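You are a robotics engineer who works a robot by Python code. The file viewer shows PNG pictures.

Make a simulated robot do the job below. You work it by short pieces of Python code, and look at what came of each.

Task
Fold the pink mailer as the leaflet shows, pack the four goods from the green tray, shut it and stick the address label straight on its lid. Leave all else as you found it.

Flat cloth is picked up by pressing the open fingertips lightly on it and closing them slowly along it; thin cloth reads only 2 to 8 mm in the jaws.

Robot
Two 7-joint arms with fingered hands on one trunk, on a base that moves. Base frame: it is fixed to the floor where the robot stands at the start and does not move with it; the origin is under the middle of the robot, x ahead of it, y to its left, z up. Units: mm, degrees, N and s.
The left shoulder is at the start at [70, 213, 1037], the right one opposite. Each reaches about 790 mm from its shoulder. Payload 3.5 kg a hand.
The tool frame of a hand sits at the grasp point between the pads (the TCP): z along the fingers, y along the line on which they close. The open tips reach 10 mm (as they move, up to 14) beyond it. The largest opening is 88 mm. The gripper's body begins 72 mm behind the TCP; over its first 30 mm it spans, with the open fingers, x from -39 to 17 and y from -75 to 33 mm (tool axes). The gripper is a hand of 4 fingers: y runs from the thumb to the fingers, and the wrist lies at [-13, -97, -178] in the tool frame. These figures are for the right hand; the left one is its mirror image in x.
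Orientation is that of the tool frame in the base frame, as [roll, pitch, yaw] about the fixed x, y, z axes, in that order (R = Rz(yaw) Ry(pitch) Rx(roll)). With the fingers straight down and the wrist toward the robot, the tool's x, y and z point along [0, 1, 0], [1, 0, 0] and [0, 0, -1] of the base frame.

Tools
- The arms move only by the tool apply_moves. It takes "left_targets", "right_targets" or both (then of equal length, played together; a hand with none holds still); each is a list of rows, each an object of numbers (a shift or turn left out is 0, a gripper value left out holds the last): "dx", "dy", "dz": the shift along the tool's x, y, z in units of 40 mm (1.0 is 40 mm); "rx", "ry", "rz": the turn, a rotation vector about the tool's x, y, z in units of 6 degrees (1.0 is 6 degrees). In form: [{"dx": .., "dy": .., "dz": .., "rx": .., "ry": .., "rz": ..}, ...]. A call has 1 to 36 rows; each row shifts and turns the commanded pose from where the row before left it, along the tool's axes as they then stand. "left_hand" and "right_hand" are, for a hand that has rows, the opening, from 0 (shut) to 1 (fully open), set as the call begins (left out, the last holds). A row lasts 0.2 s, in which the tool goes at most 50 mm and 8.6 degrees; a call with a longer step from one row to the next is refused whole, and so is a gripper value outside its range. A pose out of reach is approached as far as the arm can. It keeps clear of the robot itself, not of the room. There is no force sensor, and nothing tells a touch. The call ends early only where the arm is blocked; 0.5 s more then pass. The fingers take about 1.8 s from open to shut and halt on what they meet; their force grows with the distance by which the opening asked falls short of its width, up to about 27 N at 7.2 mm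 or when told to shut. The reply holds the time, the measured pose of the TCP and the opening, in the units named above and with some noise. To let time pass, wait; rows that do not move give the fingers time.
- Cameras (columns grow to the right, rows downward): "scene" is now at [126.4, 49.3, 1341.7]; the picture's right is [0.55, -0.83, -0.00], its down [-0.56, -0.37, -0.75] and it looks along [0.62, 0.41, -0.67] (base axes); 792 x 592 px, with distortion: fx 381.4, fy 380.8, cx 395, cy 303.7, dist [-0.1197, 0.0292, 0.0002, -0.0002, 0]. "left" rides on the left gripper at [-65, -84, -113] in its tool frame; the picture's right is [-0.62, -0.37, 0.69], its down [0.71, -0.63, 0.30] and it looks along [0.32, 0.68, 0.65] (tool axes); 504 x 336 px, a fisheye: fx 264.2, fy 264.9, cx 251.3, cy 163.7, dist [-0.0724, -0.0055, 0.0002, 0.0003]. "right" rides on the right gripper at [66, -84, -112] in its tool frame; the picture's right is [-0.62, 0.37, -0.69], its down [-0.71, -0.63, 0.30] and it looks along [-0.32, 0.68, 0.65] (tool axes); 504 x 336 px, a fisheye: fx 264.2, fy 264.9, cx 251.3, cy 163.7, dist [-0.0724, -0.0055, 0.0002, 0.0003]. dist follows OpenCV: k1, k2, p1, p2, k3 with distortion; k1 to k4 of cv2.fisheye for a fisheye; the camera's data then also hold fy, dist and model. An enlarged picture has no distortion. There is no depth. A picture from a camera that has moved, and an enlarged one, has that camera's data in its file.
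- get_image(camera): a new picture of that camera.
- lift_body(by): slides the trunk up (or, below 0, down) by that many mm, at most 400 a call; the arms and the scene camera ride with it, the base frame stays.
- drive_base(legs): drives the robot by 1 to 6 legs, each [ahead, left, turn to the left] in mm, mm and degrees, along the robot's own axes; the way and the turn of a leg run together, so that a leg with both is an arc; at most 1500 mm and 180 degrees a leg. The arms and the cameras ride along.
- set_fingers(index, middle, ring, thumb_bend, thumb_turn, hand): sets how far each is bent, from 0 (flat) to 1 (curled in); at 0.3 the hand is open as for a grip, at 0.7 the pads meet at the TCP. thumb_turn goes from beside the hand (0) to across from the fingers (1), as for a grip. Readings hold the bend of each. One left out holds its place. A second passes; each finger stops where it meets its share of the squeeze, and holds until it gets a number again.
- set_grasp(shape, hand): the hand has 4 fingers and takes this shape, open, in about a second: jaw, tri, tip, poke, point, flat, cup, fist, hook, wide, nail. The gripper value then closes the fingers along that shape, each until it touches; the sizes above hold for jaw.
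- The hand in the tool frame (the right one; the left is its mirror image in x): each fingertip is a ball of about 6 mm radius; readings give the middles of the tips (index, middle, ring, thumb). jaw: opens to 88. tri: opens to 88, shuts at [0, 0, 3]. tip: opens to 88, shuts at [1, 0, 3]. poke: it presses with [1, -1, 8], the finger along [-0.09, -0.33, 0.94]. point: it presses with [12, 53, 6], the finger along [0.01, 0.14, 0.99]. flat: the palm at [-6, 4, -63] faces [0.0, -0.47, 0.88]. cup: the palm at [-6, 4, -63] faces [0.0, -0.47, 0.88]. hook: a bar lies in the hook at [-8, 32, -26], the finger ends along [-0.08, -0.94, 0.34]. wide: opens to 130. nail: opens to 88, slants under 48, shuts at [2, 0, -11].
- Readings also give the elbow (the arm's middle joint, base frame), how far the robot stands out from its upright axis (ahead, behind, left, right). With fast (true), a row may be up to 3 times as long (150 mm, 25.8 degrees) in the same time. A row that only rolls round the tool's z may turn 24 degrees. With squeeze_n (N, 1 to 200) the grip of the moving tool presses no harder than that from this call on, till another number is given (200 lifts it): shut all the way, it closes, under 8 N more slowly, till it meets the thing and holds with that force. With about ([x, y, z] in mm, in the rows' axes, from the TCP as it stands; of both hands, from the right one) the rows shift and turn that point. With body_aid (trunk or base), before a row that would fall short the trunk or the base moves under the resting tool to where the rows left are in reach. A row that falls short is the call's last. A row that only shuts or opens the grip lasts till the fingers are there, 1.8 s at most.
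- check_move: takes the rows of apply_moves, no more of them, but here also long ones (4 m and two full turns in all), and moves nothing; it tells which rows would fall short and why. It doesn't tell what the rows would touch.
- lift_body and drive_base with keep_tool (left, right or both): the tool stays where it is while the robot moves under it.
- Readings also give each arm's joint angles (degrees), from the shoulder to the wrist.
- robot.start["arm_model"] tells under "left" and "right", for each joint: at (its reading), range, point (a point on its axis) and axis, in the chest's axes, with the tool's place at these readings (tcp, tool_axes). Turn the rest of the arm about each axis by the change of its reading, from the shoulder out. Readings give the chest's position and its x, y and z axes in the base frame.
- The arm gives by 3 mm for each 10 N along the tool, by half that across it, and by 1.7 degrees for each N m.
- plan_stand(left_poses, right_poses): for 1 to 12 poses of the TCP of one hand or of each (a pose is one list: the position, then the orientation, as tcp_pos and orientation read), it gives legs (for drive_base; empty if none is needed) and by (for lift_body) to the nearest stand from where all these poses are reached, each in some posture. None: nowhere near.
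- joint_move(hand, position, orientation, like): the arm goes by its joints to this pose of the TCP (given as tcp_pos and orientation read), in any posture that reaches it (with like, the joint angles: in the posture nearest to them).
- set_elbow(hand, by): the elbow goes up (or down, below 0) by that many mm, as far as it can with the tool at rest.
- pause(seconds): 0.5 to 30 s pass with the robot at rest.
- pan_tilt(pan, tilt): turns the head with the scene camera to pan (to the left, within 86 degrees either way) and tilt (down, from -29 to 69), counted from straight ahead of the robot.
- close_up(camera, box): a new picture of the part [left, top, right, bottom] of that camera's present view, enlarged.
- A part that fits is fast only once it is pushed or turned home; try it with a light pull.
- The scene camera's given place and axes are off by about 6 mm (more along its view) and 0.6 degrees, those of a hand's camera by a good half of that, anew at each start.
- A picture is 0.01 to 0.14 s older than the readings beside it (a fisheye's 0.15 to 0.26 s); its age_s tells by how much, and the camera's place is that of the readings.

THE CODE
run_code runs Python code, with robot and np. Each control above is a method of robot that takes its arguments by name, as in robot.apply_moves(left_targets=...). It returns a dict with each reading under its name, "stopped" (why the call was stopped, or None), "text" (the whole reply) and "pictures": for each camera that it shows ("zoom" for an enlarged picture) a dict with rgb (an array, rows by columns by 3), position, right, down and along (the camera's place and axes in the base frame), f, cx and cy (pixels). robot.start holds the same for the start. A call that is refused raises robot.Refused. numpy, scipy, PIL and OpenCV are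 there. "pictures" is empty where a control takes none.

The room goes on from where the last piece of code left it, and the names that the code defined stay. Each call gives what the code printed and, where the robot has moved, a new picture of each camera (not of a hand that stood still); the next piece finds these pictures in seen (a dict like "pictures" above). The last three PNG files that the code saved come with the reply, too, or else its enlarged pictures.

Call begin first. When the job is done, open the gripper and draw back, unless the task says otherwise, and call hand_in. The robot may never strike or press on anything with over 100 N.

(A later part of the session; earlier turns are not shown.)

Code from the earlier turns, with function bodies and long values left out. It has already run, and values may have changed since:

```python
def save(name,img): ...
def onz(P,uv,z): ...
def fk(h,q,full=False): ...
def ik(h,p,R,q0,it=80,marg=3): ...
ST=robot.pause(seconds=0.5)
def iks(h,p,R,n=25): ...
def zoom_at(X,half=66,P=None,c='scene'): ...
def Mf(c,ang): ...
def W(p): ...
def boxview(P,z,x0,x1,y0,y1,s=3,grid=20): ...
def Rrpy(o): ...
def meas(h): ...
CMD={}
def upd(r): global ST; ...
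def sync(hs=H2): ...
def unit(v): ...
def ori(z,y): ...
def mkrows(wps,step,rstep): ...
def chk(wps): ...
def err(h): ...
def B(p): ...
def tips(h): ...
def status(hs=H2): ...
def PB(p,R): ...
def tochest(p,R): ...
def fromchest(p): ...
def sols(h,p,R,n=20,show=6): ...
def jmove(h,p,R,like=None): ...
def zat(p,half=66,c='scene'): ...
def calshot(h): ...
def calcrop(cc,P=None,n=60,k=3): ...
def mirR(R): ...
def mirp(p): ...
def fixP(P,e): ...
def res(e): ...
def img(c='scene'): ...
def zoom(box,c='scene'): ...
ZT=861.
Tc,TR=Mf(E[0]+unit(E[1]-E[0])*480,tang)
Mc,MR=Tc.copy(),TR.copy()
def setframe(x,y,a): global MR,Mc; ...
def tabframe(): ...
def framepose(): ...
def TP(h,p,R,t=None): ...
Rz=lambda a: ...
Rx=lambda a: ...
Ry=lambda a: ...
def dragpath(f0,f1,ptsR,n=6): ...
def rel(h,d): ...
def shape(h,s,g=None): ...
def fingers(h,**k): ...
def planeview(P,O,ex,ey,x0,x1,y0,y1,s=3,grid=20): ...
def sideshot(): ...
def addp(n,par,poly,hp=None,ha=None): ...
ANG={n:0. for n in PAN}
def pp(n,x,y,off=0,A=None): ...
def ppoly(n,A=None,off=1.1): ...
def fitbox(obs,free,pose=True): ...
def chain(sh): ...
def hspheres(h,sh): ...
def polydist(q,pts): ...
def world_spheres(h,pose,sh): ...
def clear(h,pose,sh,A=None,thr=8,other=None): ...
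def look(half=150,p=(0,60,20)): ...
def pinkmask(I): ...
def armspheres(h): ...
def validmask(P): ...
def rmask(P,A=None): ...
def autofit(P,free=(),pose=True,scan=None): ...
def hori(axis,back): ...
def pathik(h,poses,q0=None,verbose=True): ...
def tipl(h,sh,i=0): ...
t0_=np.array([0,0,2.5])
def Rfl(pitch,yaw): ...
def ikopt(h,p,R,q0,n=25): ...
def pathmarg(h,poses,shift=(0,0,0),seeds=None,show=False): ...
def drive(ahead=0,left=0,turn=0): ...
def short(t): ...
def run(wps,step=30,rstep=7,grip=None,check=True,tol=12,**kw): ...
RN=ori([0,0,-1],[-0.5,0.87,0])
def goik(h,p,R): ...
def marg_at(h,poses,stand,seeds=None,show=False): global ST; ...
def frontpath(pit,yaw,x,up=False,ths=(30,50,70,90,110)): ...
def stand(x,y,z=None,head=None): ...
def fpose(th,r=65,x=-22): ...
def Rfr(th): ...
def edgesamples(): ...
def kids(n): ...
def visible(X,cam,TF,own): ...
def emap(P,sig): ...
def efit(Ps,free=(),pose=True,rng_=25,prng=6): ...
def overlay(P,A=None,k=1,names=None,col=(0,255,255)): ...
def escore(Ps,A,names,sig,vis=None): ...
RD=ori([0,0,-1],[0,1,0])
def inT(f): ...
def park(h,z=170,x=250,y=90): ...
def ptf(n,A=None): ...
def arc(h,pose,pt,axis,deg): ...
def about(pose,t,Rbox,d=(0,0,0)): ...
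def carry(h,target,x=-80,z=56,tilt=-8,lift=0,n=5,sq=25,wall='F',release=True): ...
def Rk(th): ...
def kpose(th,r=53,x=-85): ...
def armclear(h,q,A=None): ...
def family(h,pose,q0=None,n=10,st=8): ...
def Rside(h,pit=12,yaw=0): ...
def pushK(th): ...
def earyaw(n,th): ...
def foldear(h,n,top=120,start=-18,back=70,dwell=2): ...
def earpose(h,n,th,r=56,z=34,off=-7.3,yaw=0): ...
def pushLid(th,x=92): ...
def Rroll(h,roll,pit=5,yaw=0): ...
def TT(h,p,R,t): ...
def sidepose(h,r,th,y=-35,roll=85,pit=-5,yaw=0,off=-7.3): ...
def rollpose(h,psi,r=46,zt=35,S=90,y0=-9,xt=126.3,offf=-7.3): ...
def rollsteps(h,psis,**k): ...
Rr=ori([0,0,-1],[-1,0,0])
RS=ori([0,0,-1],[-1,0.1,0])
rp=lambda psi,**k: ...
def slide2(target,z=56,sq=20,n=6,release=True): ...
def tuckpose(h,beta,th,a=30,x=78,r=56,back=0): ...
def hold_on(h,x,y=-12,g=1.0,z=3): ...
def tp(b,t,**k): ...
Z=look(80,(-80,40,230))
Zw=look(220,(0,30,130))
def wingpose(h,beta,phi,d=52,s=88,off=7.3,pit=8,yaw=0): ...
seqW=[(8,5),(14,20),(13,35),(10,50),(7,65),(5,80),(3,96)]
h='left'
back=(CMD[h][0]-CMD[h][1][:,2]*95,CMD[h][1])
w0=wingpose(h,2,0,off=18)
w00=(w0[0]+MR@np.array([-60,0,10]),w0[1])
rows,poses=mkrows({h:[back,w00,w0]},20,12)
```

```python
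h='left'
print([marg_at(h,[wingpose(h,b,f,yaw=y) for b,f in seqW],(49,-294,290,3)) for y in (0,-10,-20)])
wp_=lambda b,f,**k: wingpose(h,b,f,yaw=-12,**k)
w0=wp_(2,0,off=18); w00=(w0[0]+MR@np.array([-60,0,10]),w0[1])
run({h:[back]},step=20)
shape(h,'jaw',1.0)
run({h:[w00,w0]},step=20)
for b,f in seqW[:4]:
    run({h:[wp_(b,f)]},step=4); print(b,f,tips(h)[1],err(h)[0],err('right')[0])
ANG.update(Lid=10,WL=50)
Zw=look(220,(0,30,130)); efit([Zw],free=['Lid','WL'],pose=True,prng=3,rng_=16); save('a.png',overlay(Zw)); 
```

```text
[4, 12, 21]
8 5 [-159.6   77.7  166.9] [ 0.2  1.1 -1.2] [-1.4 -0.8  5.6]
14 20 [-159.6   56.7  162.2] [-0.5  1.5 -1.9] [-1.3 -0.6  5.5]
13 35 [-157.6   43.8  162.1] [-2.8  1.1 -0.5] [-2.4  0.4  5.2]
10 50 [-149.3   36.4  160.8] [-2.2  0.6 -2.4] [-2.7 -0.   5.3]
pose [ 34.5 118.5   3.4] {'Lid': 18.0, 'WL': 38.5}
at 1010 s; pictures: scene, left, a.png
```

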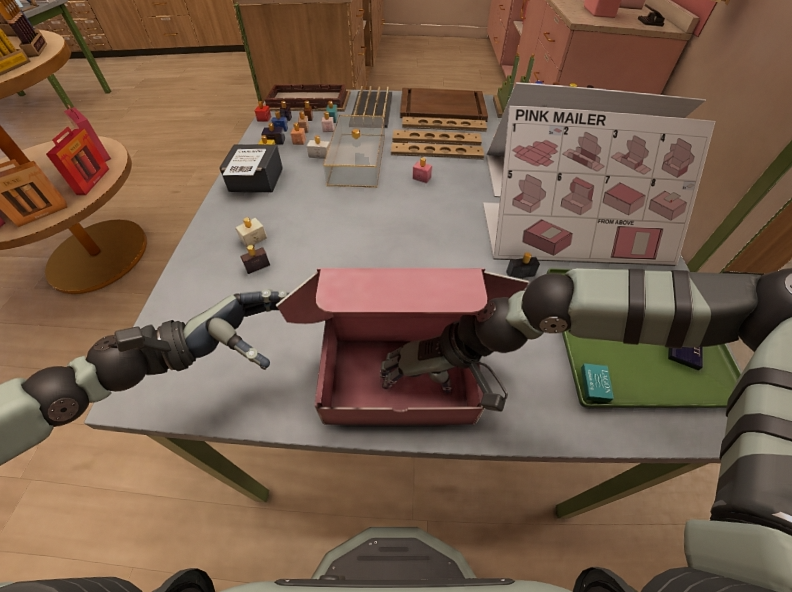

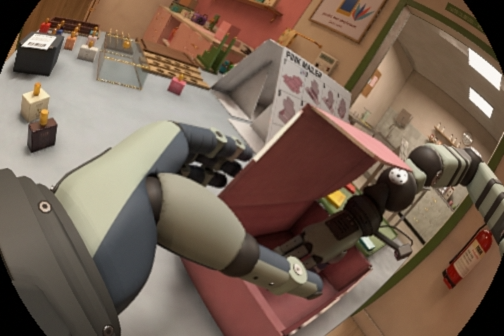

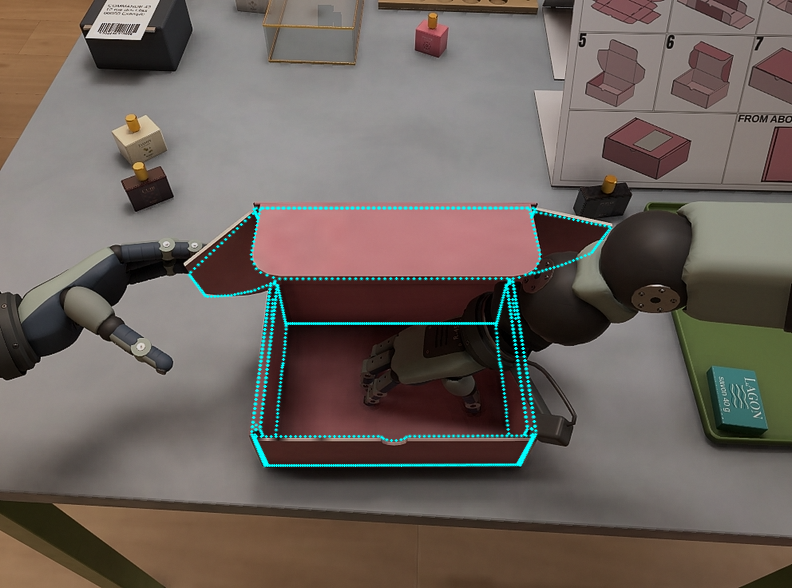

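```python
for b,f in [(12,60),(9,72),(6,85),(4,98)]:
    run({h:[wp_(b,f,d=53)]},step=3); print(b,f,tips(h)[1],err(h)[0],err('right')[0])
ANG.update(Lid=5,WL=94)
Zw=look(220,(0,30,130)); efit([Zw],free=['Lid','WL'],pose=True,prng=3,rng_=12); save('a.png',overlay(Zw)); 
```

```text
12 60 [-142.4   27.5  159.8] [-2.   0.1 -1.2] [-2.1  0.2  5.2]
9 72 [-134.    24.6  159.6] [-2.   0.5 -1.4] [-2.4  0.1  5.4]
6 85 [-120.8   24.2  164.1] [-1.4 -0.6 -1.5] [-2.2 -0.2  4.9]
4 98 [-107.9   26.6  163.1] [-1.7 -0.5 -3.9] [-2.1  0.1  5.2]
pose [ 35.  118.3   3.4] {'Lid': 10.5, 'WL': 100.0}
at 1019 s; pictures: scene, left, a.png
```

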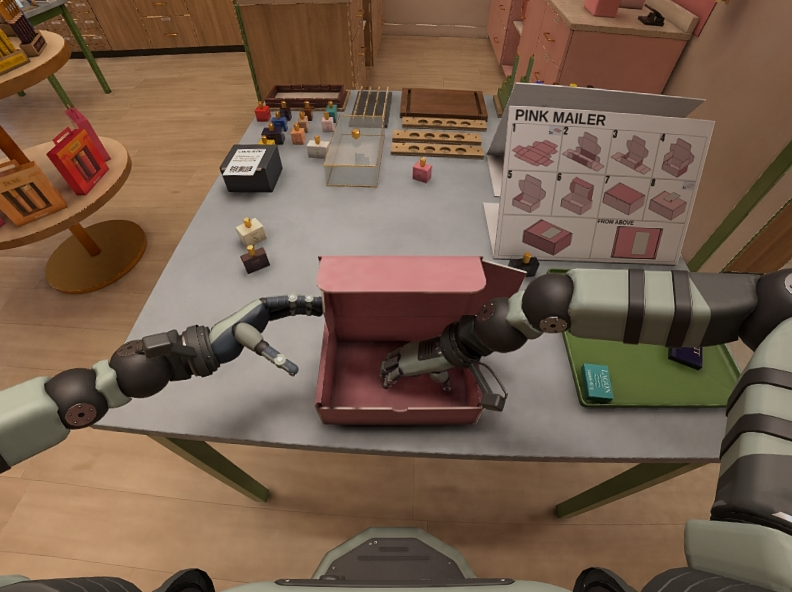

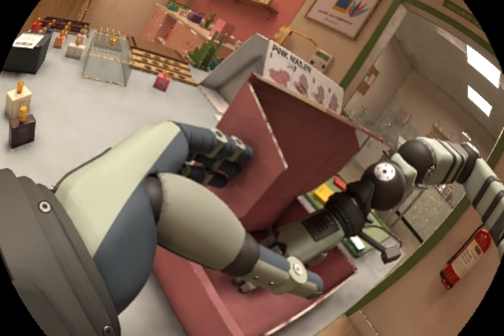

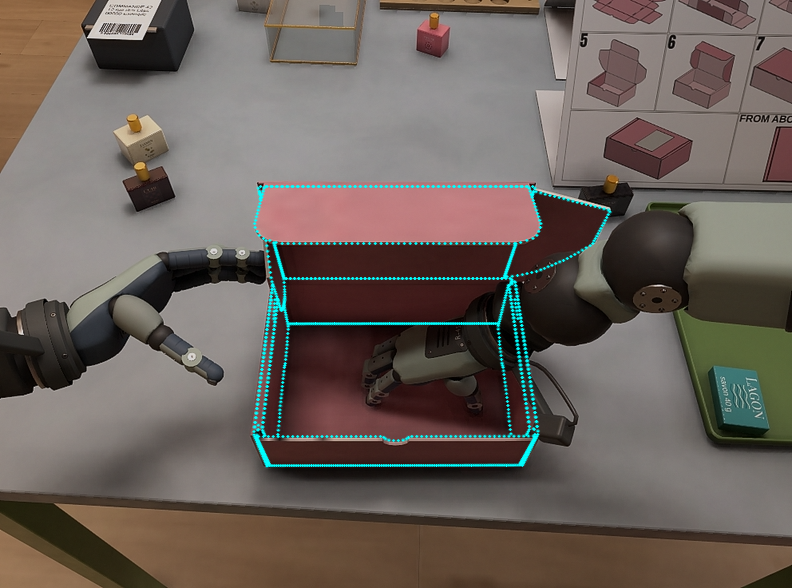

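```python
run({h:[wp_(4,85,d=53),wp_(3,72,d=53),wp_(2,62,d=53)]},step=2.5)
run({h:[rel(h,[-45,0,0])]},step=12)
ANG.update(Lid=4,WL=70)
Zw=look(220,(0,30,130)); efit([Zw],free=['Lid','WL'],pose=True,prng=2,rng_=14); save('a.png',overlay(Zw))
# right hand out
r1=rel('right',[0,0,14]); r2=TP('right',[25,-25,105],RS,t0_); r3=TP('right',[230,-60,125],RS,t0_)
rows,poses=mkrows({'right':[r1,r2,r3]},20,12)
for p in poses['right']:
    c=clear('right',p,1.0,thr=10)
    if c: print(B(p[0]),c)
RSL_=mirR(RS)
l1=TP('left',[-230,-70,125],RSL_,t0_); l2=TP('left',[-25,-25,105],RSL_,t0_); l3=TP('left',[-25,-14,18],RSL_,t0_)
rows,poses=mkrows({'left':[l1,l2,l3]},20,12)
for p in poses['left']:
    c=clear('left',p,1.0,thr=10)
    if c: print(B(p[0]),c)
```

```text
pose [ 35.  118.9   3.4] {'Lid': 9.5, 'WL': 71.0}
[ 30.3 -16.   19.5] {'base': ('midtip', 8.2)}
[ 29.2 -17.8  37.1] {'T': ('wrist', 8.0)}
[ 28.2 -19.6  54.7] {'T': ('wrist', 0.2)}
[ 27.1 -21.4  72.3] {'T': ('wrist', -0.1)}
[ 26.1 -23.2  89.9] {'T': ('neck', -6.0)}
[ 25.  -25.  107.5] {'T': ('neck', -6.3)}
[ 43.6 -28.2 109.3] {'T': ('flange', -5.3)}
[ 62.3 -31.4 111.1] {'T': ('flange', 0.4)}
[-62.3 -33.2 111.1] {'T': ('flange', 1.9)}
[-43.6 -29.1 109.3] {'T': ('flange', -4.9)}
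[-25.  -25.  107.5] {'T': ('neck', -6.3)}
[-25.  -22.8  90.1] {'T': ('neck', -7.0)}
[-25.  -20.6  72.7] {'T': ('wrist', -2.6)}
[-25.  -18.4  55.3] {'T': ('wrist', -3.8)}
[-25.  -16.2  37.9] {'T': ('wrist', 3.3), 'WL': ('wrist', -4.1)}
[-25.  -14.   20.5] {'base': ('midtip', 9.2), 'WL': ('wrist', -17.5)}
at 1027 s; pictures: scene, left, a.png
```

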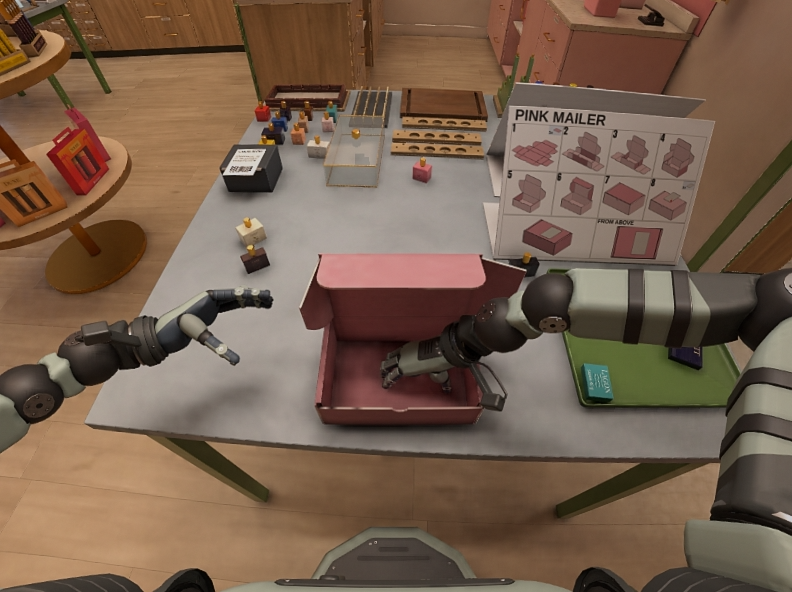

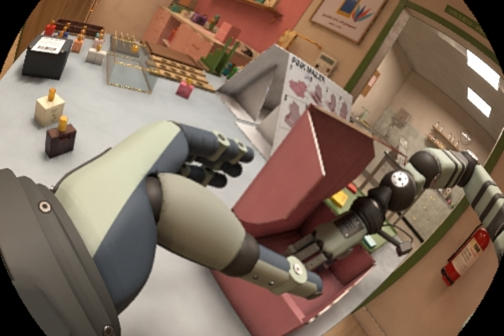

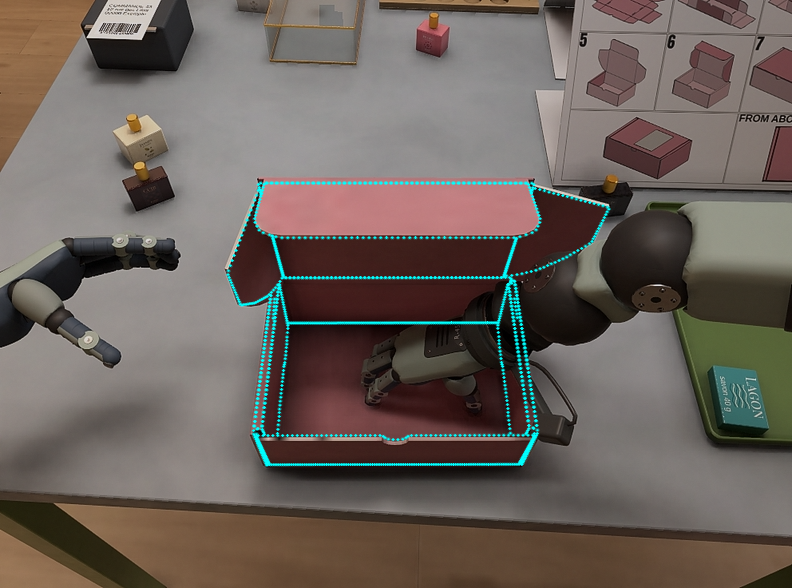

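```python
Zw=look(220,(0,30,130)); efit([Zw],free=['F','K','Lid','T','WL','WR'],pose=True,prng=2,rng_=5); save('a.png',overlay(Zw))
def pathclear(h,wps,sh,thr=8,A=None,step=15,other=None,start=None,ign=()):
    keep=CMD[h]
    if start is not None: CMD[h]=start
    try: rows,poses=mkrows({h:wps},step,8)
    finally: CMD[h]=keep
    out={}
    for p in poses[h]:
        for k,v in clear(h,p,sh,A,thr=thr,other=other).items():
            if k not in ign and (k not in out or v[-1]<out[k][0][-1]): out[k]=(v,B(p[0]).round().tolist())
    return out
r1=TP('right',[25,-40,20],RS,t0_); r2=TP('right',[25,-42,100],RS,t0_); r3=TP('right',[230,-70,125],RS,t0_)
print(pathclear('right',[rel('right',[0,0,14]),r1,r2,r3],1.0,12,ign=('base',)))
for yaw in (20,35,50):
  for xy in [(-10,-20),(0,-28),(10,-20)]:
    R=Rz(yaw)@mirR(Rr)
    l1=TP('left',[-200,-90,125],R,t0_); l2=TP('left',[xy[0],xy[1]-15,100],R,t0_); l2b=TP('left',[xy[0],xy[1],70],R,t0_); l3=TP('left',[xy[0],xy[1],3],R,t0_)
    print(yaw,xy,pathclear('left',[l2,l2b,l3],0.9,12,start=l1,ign=('base','table')),marg_at('left',[l1,l2,l3],(49,-294,290,3)))
```

```text
pose [ 35.3 119.3   3.7] {'F': 84.0, 'K': 86.0, 'Lid': 10.5, 'T': 68.0, 'WL': 70.5, 'WR': 2.0}
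{'table': (('midtip', 10.5), [30.0, -17.0, 20.0]), 'T': (('neck', 7.5), [25.0, -42.0, 102.0])}
20 (-10, -20) {'T': (('wrist', 6.5), [-10.0, -20.0, 72.0])} -5
20 (0, -28) {'T': (('wrist', 9.8), [0.0, -28.0, 72.0])} -5
20 (10, -20) {'T': (('wrist', 0.1), [10.0, -20.0, 72.0])} -5
35 (-10, -20) {} -22
35 (0, -28) {} -22
35 (10, -20) {} -22
50 (-10, -20) {} -39
50 (0, -28) {'F': (('thtip', 6.1), [0.0, -28.0, 6.0])} -39
50 (10, -20) {} -39
at 1029 s; pictures: a.png
```

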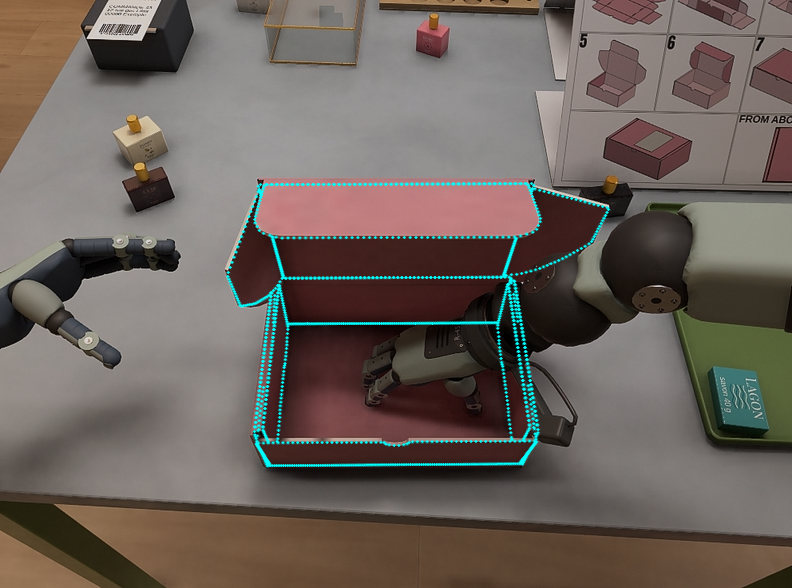

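```python
run({'right':[rel('right',[0,0,14])]},step=6)
run({'right':[r1,r2,r3]},step=18)
for yaw in (25,35):
  for xy in [(0,-25),(10,-25)]:
    R=Rz(yaw)@mirR(Rr)
    l1=TP('left',[-200,-70,135],Rz(0)@mirR(Rr),t0_); l2=TP('left',[xy[0]-20,xy[1]-15,105],R,t0_); l2b=TP('left',[xy[0],xy[1],70],R,t0_); l3=TP('left',[xy[0],xy[1],3],R,t0_)
    print(yaw,xy,pathclear('left',[l1,l2,l2b,l3],1.0,12,ign=('base','table')),[marg_at('left',[l1,l2,l3],(49,y,290,3)) for y in (-294,-330)])
print([[marg_at('right',[wingpose('right',b,f,yaw=yw) for b,f in seqW],(49,y,290,3)) for yw in (-12,-20)] for y in (-294,-330)])
```

```text
25 (0, -25) {} [13, 22]
25 (10, -25) {} [14, 22]
35 (0, -25) {} [11, 19]
35 (10, -25) {} [12, 20]
[[17, 24], [24, 32]]
at 1038 s; pictures: scene, right
```

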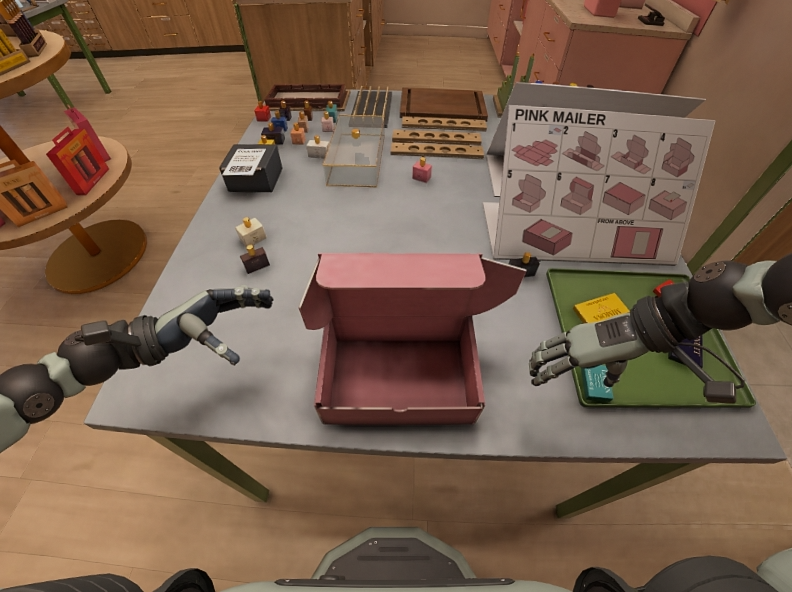

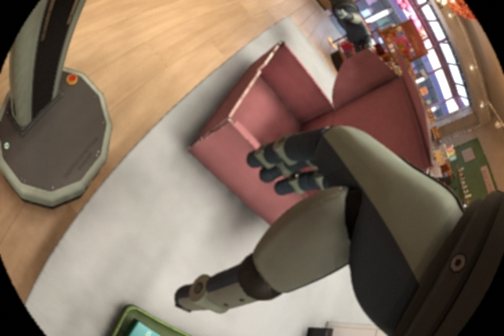

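```python
R=Rz(32)@mirR(Rr); xy=(5,-24)
l1=TP('left',[-200,-70,135],mirR(Rr),t0_); l2=TP('left',[xy[0]-20,xy[1]-15,105],R,t0_); l2b=TP('left',[xy[0],xy[1],70],R,t0_); l2c=TP('left',[xy[0],xy[1],18],R,t0_); l3=TP('left',[xy[0],xy[1],3],R,t0_)
print(clear('left',l3,1.0,{'Lid':24},thr=15))
wr=lambda b,f,**k: wingpose('right',b,f,yaw=-12,**k)
w0=wr(9,0,off=18); w00=(w0[0]+MR@np.array([60,0,10]),w0[1]); wm=(w00[0]+MR@np.array([30,-60,20]),w00[1])
print(pathclear('right',[wm,w00,w0],1.0,12))
for b,f in [(14,20),(14,50),(6,98)]: print(clear('right',wr(b,f),1.0,{'Lid':b,'WR':f},other=('left',l3,1.0)))
run({'left':[l1,l2,l2b,l2c]},step=22)
run({'left':[l3]},step=4); print(tips('left'),err('left')[0])
run({'right':[wm,w00,w0]},step=22)
Zw=look(220,(0,30,130)); efit([Zw],free=['Lid','WR'],pose=True,prng=2,rng_=5); save('a.png',overlay(Zw))
```

```text
{'base': ('midtip', -5.8), 'T': ('wrist', 6.3), 'table': ('midtip', -3.5)}
{}
{'WR': ('midtip', 0.5)}
{'WR': ('midtip', 0.4)}
{'WR': ('idxtip', -0.3)}
[[ 49.7  -0.2   9.2]
 [ 42.2  11.7   8.6]
 [ 36.4  24.6  11.9]
 [-37.9 -49.5   8.6]] [0.5 2.  5.1]
pose [ 36.6 119.5   3.3] {'Lid': 10.0, 'WR': 3.5}
at 1056 s; pictures: scene, right, left, a.png
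```

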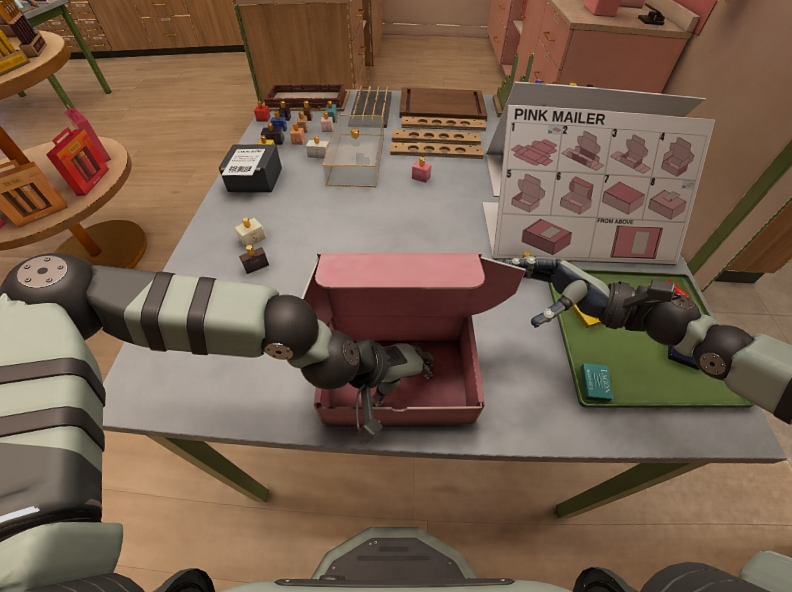

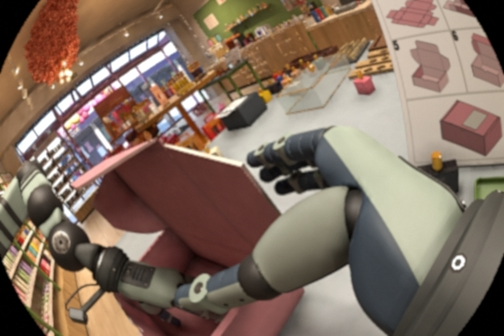

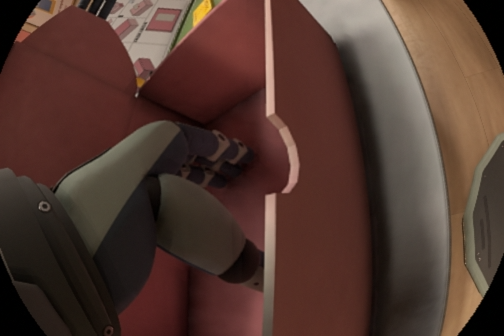

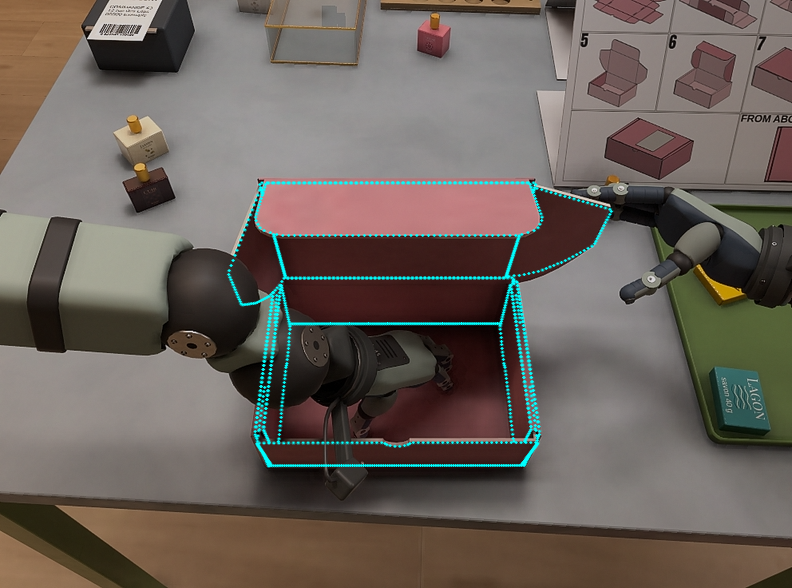

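```python
h='right'
for b,f in [(14,5),(18,20),(17,35),(15,50)]:
    run({h:[wr(b,f,d=53)]},step=4); print(b,f,tips(h)[1],err(h)[0],err('left')[0])
ANG.update(Lid=20,WR=42)
Zw=look(220,(0,30,130)); efit([Zw],free=['Lid','WR'],pose=True,prng=2,rng_=14); save('a.png',overlay(Zw))
```

```text
14 5 [160.1  70.  166.7] [-0.5  0.6 -0.1] [1.9 3.  4.9]
18 20 [159.9  50.7 162.7] [0.5 0.9 0.4] [1.3 2.4 5. ]
17 35 [154.2  40.1 159.4] [-0.6  1.6 -0.6] [2.2 2.7 4.5]
15 50 [148.   33.2 158. ] [ 1.   3.2 -1.2] [2.  2.5 4.8]
pose [ 35.6 119.5   2.7] {'Lid': 21.0, 'WR': 45.5}
at 1066 s; pictures: scene, right, left, a.png
```

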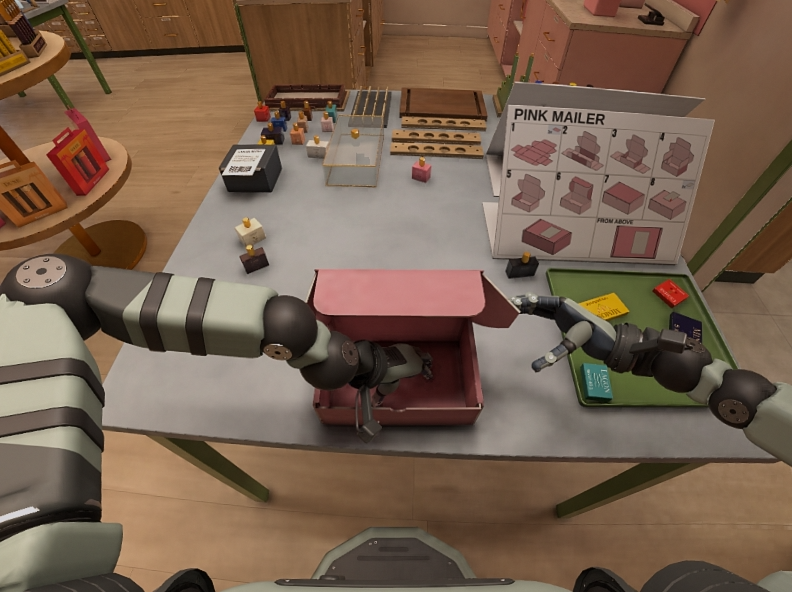

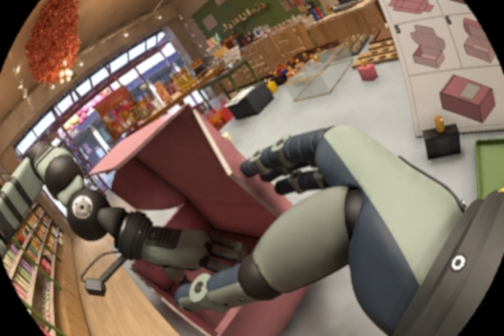

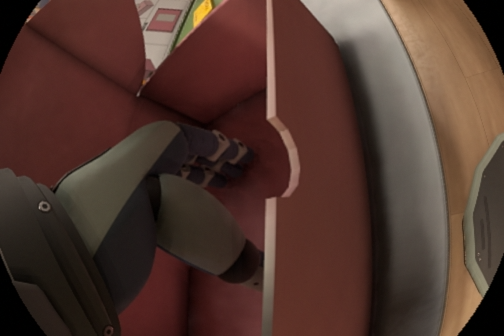

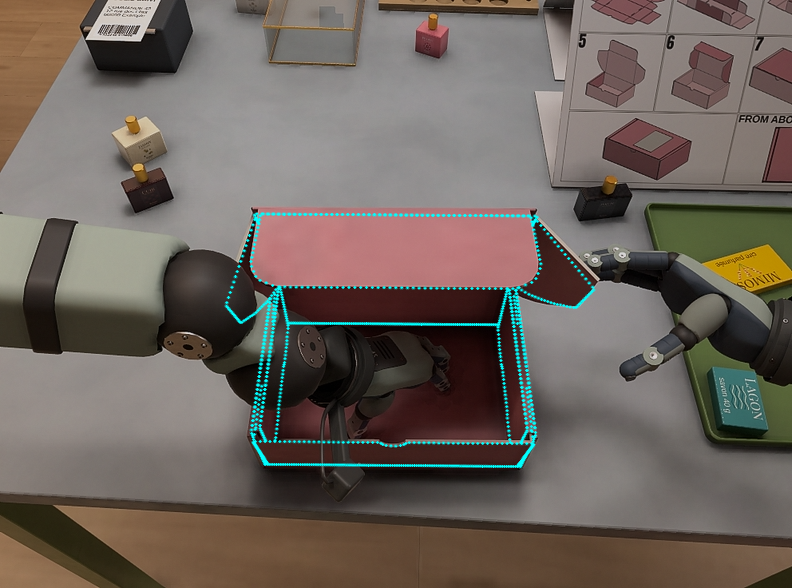

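```python
for b,f in [(13,62),(9,74),(4,86),(-2,97),(-8,97)]:
    run({h:[wr(b,f,d=53)]},step=3); print(b,f,tips(h)[1],err(h)[0],err('left')[0])
ANG.update(Lid=0,WR=97)
Zw=look(220,(0,30,130)); efit([Zw],free=['Lid','WR'],pose=True,prng=2,rng_=10); save('a.png',overlay(Zw))
run({h:[wr(-8,85,d=53),wr(-8,72,d=53),wr(-8,60,d=53)]},step=2.5)
run({h:[rel(h,[45,0,0])]},step=12)
ANG.update(WR=70)
Zw=look(220,(0,30,130)); efit([Zw],free=['Lid','WR'],pose=True,prng=2,rng_=12); save('b.png',overlay(Zw))
```

```text
13 62 [139.3  25.  158.8] [ 0.8 -0.5 -1. ] [1.7 2.4 5. ]
9 74 [128.7  27.2 161.4] [-0.1  1.5 -1.6] [0.6 1.8 5.5]
4 86 [117.4  30.5 167.3] [-0.7  0.8 -0.3] [0.6 2.1 5.6]
-2 97 [109.1  38.8 169.6] [ 1.   1.6 -1.3] [1.8 2.8 4.3]
-8 97 [108.6  47.9 174.6] [-0.3  0.8 -1.8] [0.6 3.  4.2]
pose [ 35.3 120.5   2.8] {'Lid': 4.5, 'WR': 102.5}
pose [ 35.3 118.7   3.1] {'Lid': 8.0, 'WR': 74.5}
at 1085 s; pictures: scene, right, a.png, b.png
```

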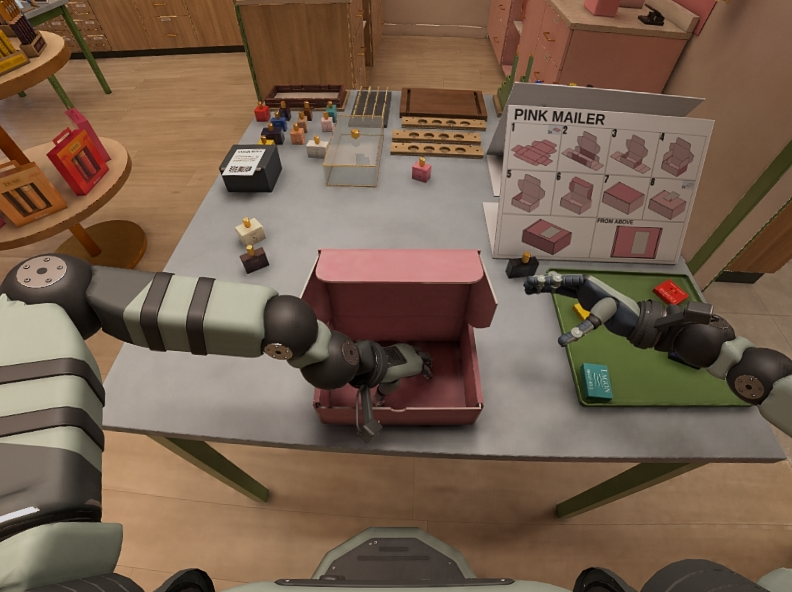

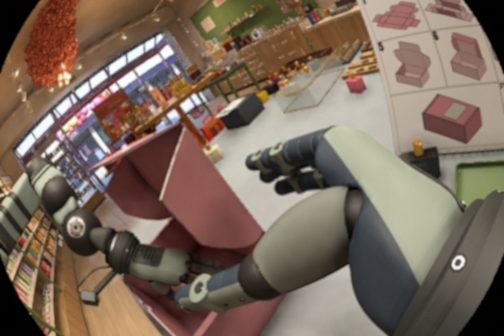

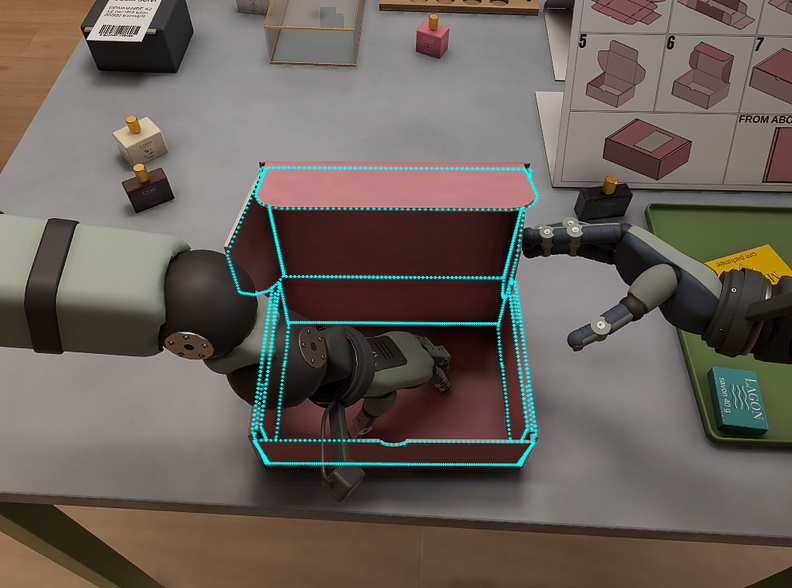

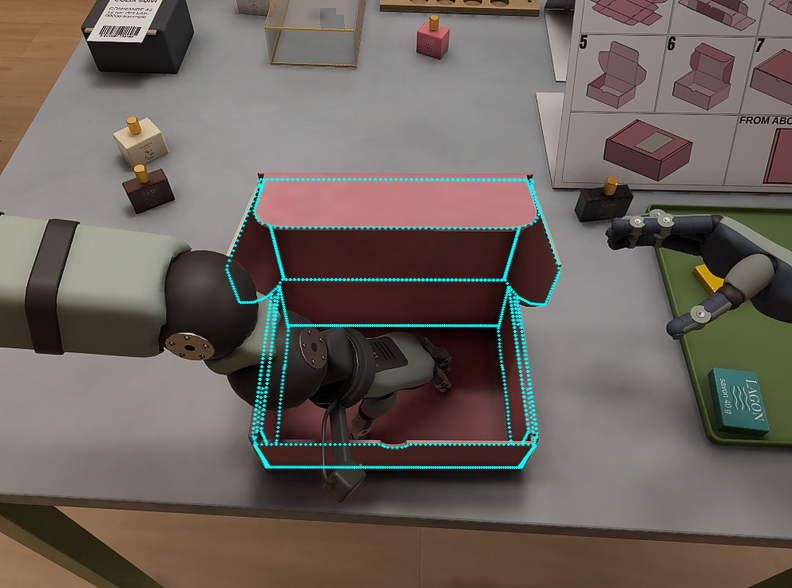

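```python
pr=TP('right',[215,-150,150],Rz(-10)@Rr,t0_)
print(pathclear('right',[pr],1.0,15), short(chk({'right':[pr]})))
pr=TP('right',[200,-80,150],Rz(-25)@Rr,t0_)
print(pathclear('right',[pr],1.0,15), short(chk({'right':[pr]})))
print(ZT,Tc,TR)
```

```text
{} right hand would fall short: row 2 (row 2: joint 4 at its end (1 is at the shoulder); short by 9.0 mm and 5.0 degrees; the last pose is in reach with the trunk moved by -50.0 mm; with body_aid the robot looks for a place from which the rows are in reach)
{} every row is in reach
861.0 [1136.9 -134.8  861. ] [[ 0.9 -0.4  0. ]
 [ 0.4  0.9  0. ]
 [ 0.   0.   1. ]]
at 1087 s; pictures: scene
```

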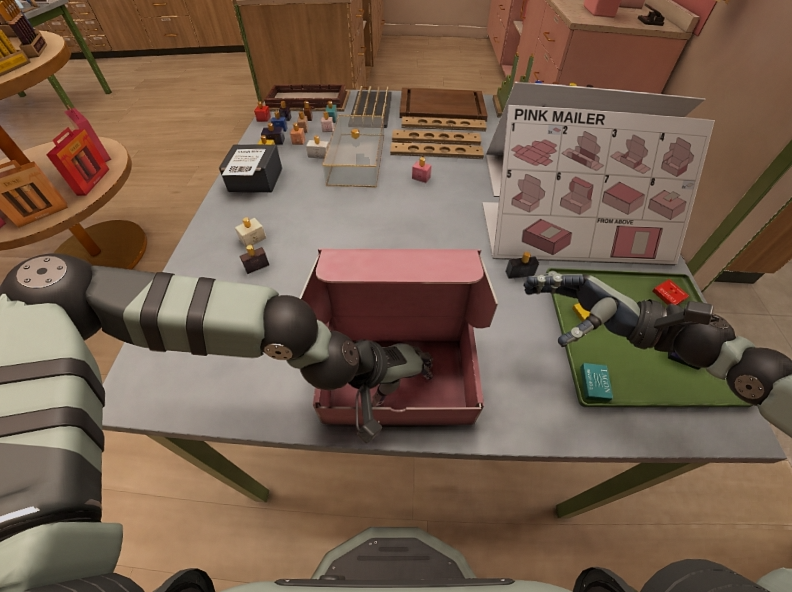

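```python
pa=TT('right',[480,60,170],Rz(-30)@Ry(-0)@Rr,t0_); pb=TT('right',[640,-90,150],Rz(-20)@RD,t0_)
for p in (pa,pb): print(short(chk({'right':[p]})))
pb=TT('right',[680,-60,120],Rz(-40)@Rx(25)@RD,t0_); pa=TT('right',[450,150,170],Rx(40)@Rz(20)@RD,t0_)
print(short(chk({'right':[pa,pb]})),pathclear('right',[pa,pb],1.0,20))
```

```text
every row is in reach
every row is in reach
every row is in reach {}
at 1090 s; pictures: scene
```

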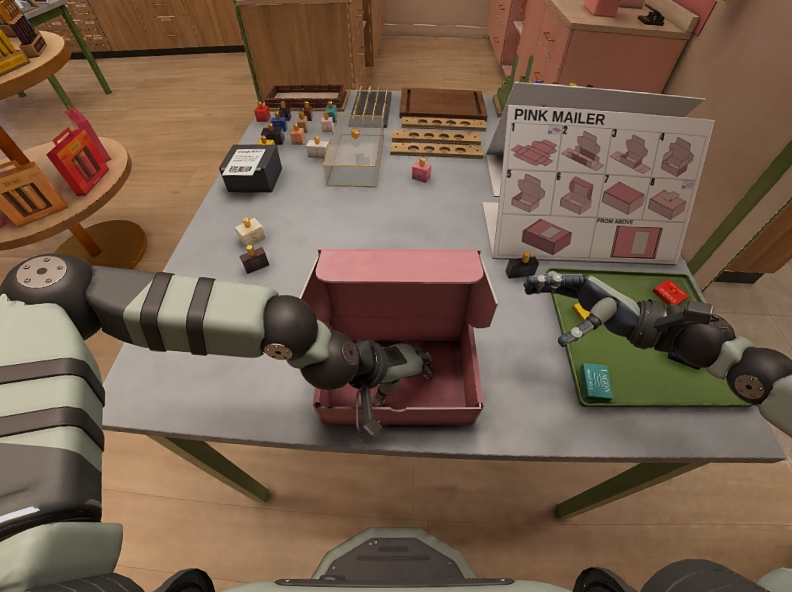

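```python
ANG.update(F=86.5,K=86.5,Lid=7,T=69,WL=71,WR=74)
for lid in (7,-12):
  for nm,R in [('RD',RD),('RDt10',Rx(10)@RD),('RN',RN),('Rr',Rr)]:
    for x in (-50,50):
        e=PB([x,-25,112],R); d=PB([x,-10,45],R); f=PB([x,25,18],R)
        print(lid,nm,x,pathclear('right',[d,f],0.7,10,A={'Lid':lid},start=e,ign=('base','table')))
```

```text
7 RD -50 {'K': (('mid1', 0.7), [-50.0, 25.0, 18.0])}
7 RD 50 {'K': (('mid1', 0.7), [50.0, 25.0, 18.0])}
7 RDt10 -50 {'K': (('mid2', 5.3), [-50.0, 25.0, 18.0])}
7 RDt10 50 {'K': (('mid2', 5.3), [50.0, 25.0, 18.0])}
7 RN -50 {'K': (('ring1', -2.8), [-50.0, 25.0, 18.0]), 'Lid': (('ring1', 8.8), [-50.0, 25.0, 18.0])}
7 RN 50 {'K': (('ring1', -2.8), [50.0, 25.0, 18.0]), 'Lid': (('ring1', 8.8), [50.0, 25.0, 18.0])}
7 Rr -50 {'T': (('wrist', -30.4), [-50.0, -16.0, 72.0]), 'PL': (('mid1', 7.4), [-50.0, -10.0, 45.0]), 'IL': (('mid1', 7.2), [-50.0, -10.0, 45.0]), 'EKL': (('mid1', 8.2), [-50.0, 2.0, 36.0]), 'Lid': (('wrist', -1.2), [-50.0, 25.0, 18.0])}
7 Rr 50 {'T': (('neck', 3.9), [50.0, -22.0, 99.0]), 'WR': (('neck', -25.6), [50.0, 13.0, 27.0]), 'Lid': (('flange', 3.6), [50.0, 25.0, 18.0])}
-12 RD -50 {'K': (('mid1', 0.7), [-50.0, 25.0, 18.0])}
-12 RD 50 {'K': (('mid1', 0.7), [50.0, 25.0, 18.0])}
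-12 RDt10 -50 {'K': (('mid2', 5.3), [-50.0, 25.0, 18.0])}
-12 RDt10 50 {'K': (('mid2', 5.3), [50.0, 25.0, 18.0])}
-12 RN -50 {'K': (('ring1', -2.8), [-50.0, 25.0, 18.0]), 'Lid': (('ring1', 8.8), [-50.0, 25.0, 18.0])}
-12 RN 50 {'K': (('ring1', -2.8), [50.0, 25.0, 18.0]), 'Lid': (('ring1', 8.8), [50.0, 25.0, 18.0])}
-12 Rr -50 {'PL': (('mid1', 7.4), [-50.0, -10.0, 45.0]), 'IL': (('mid1', 7.2), [-50.0, -10.0, 45.0]), 'EKL': (('mid1', 8.2), [-50.0, 2.0, 36.0])}
-12 Rr 50 {'WR': (('neck', -21.5), [50.0, 25.0, 18.0])}
at 1090 s; pictures: none, as the robot has not moved
```

```python
run({'left':[rel('left',[0,0,14])]},step=6)
R=Rz(32)@mirR(Rr)
l2b=TP('left',[5,-24,70],R,t0_); l2=TP('left',[-15,-40,108],R,t0_); l1=TP('left',[-200,-70,135],mirR(Rr),t0_)
lp=TT('left',[-400,40,170],Rz(25)@mirR(Rr),t0_)
print(pathclear('left',[l2b,l2,l1,lp],1.0,10,ign=('base','table')),short(chk({'left':[l2b,l2,l1,lp]})))
run({'left':[l2b,l2]},step=18); run({'left':[l1,lp]},step=35)
upd(robot.pan_tilt(pan=-55,tilt=45)); P=img('scene'); save('a.png',P['rgb'])
```

```text
{} every row is in reach
at 1105 s; pictures: scene, left, a.png
```

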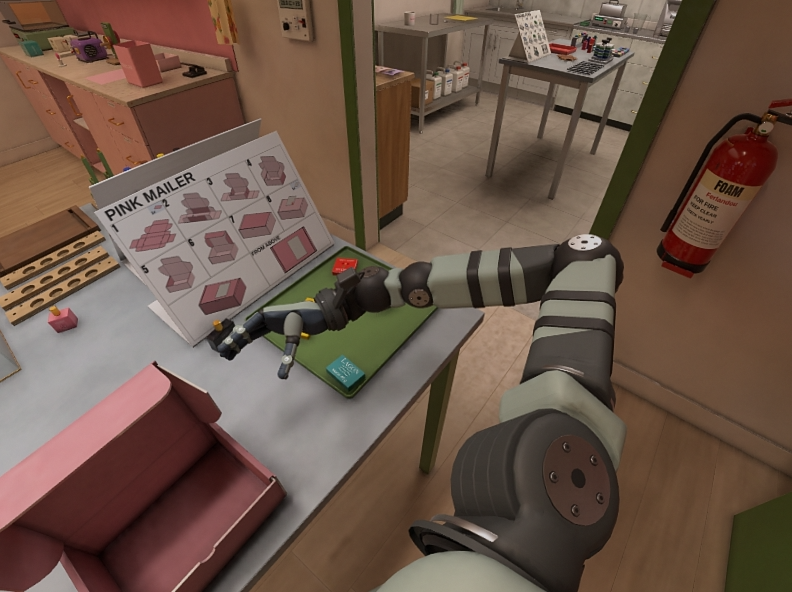

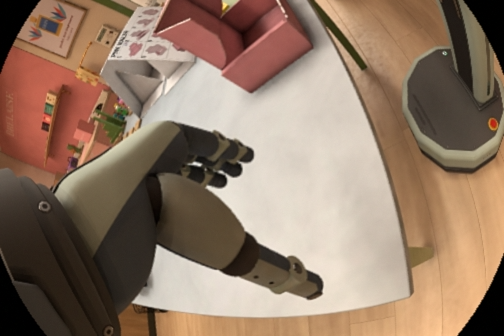

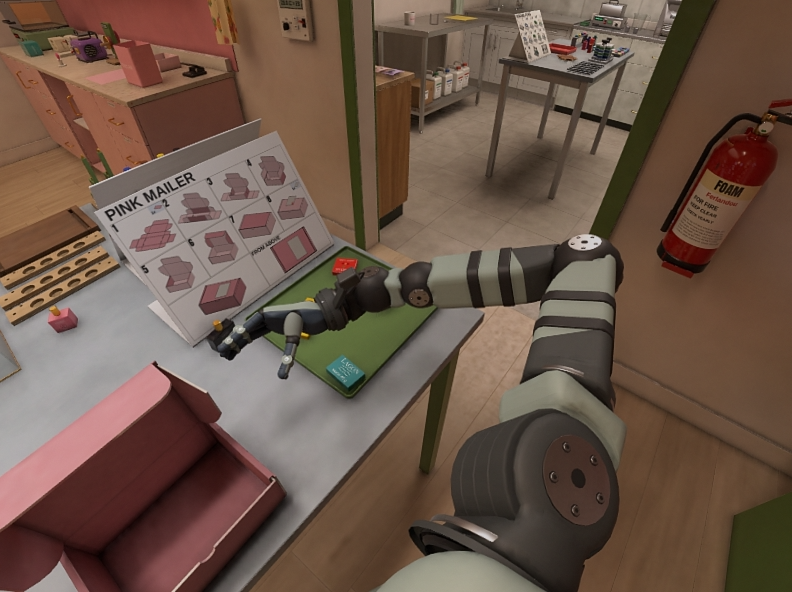

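```python
T_=lambda X:(np.asarray(X)-Tc)@TR
print(T_(onz(P,[[700,440],[780,482],[625,385],[735,515]],0)))
run({'right':[pa,pb]},step=30)
upd(robot.pan_tilt(pan=-35,tilt=45)); upd(robot.pause(seconds=0.5))
def ztab(p,half,c='scene'): return zoom_at(Tc+TR@np.array(p,float),half,None,c)
G1=ztab((500,235,10),125); save('a.png',G1['rgb'])
GA={n:ztab(p,66) for n,p in dict(L=(378,130,15),Mi=(428,287,15),Mn=(580,222,15),C=(595,338,15)).items()}
save('b.png',GA['L']['rgb']); save('c.png',GA['Mn']['rgb'])
```

```text
[[ 1402.2  -832.5  -861. ]
 [ 1408.3 -1143.9  -861. ]
 [ 1479.3  -475.7  -861. ]
 [ 1156.5 -1001.7  -861. ]]
at 1119 s; pictures: scene, right, a.png, b.png, c.png
```

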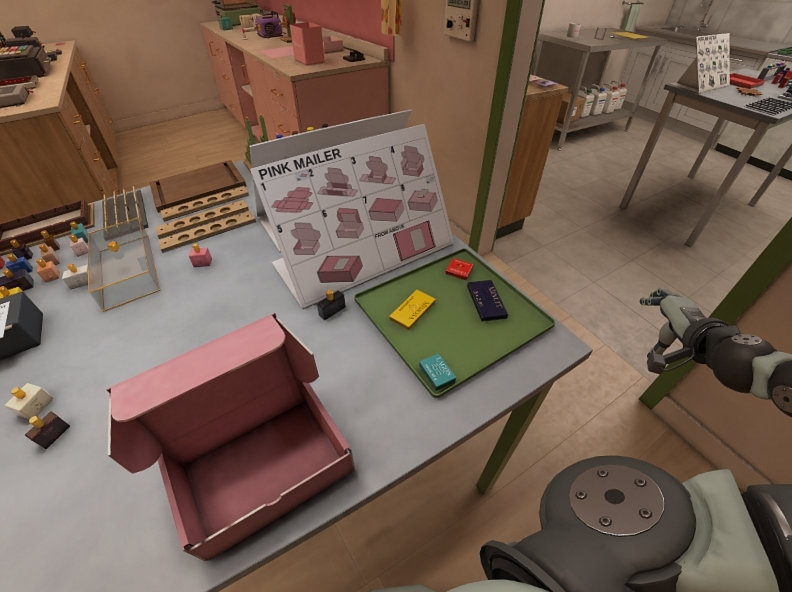

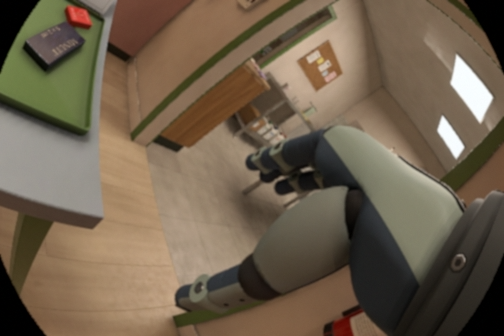

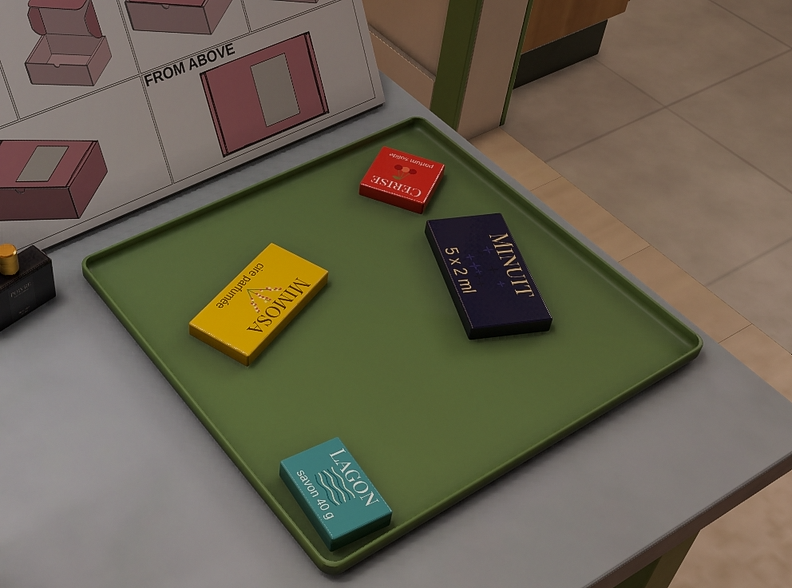

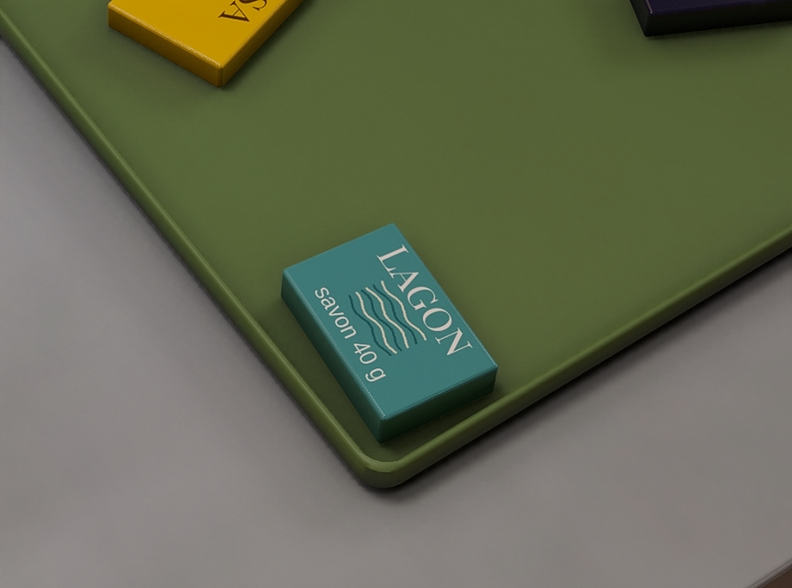

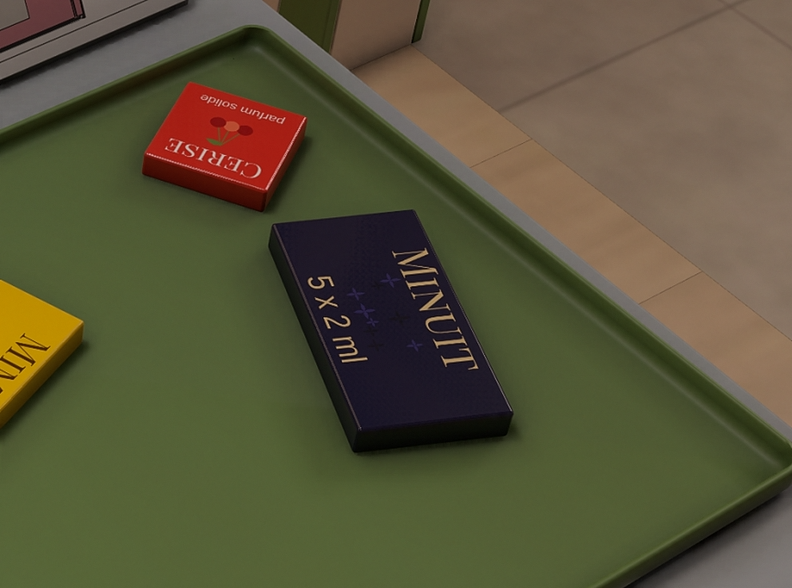

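```python
stand(230,-300,None,0)
upd(robot.pan_tilt(pan=-22,tilt=48)); upd(robot.pause(seconds=0.5))
G2=ztab((500,235,10),135); save('a.png',G2['rgb'])
GB={n:ztab(p,66) for n,p in dict(L=(378,130,15),Mi=(428,287,15),Mn=(580,222,15),C=(595,338,15)).items()}
save('b.png',GB['L']['rgb']); save('c.png',GB['Mn']['rgb'])
```

```text
stand [ 227.3 -300.4  290.6] -0.3
at 1130 s; pictures: scene, right, left, a.png, b.png, c.png
```

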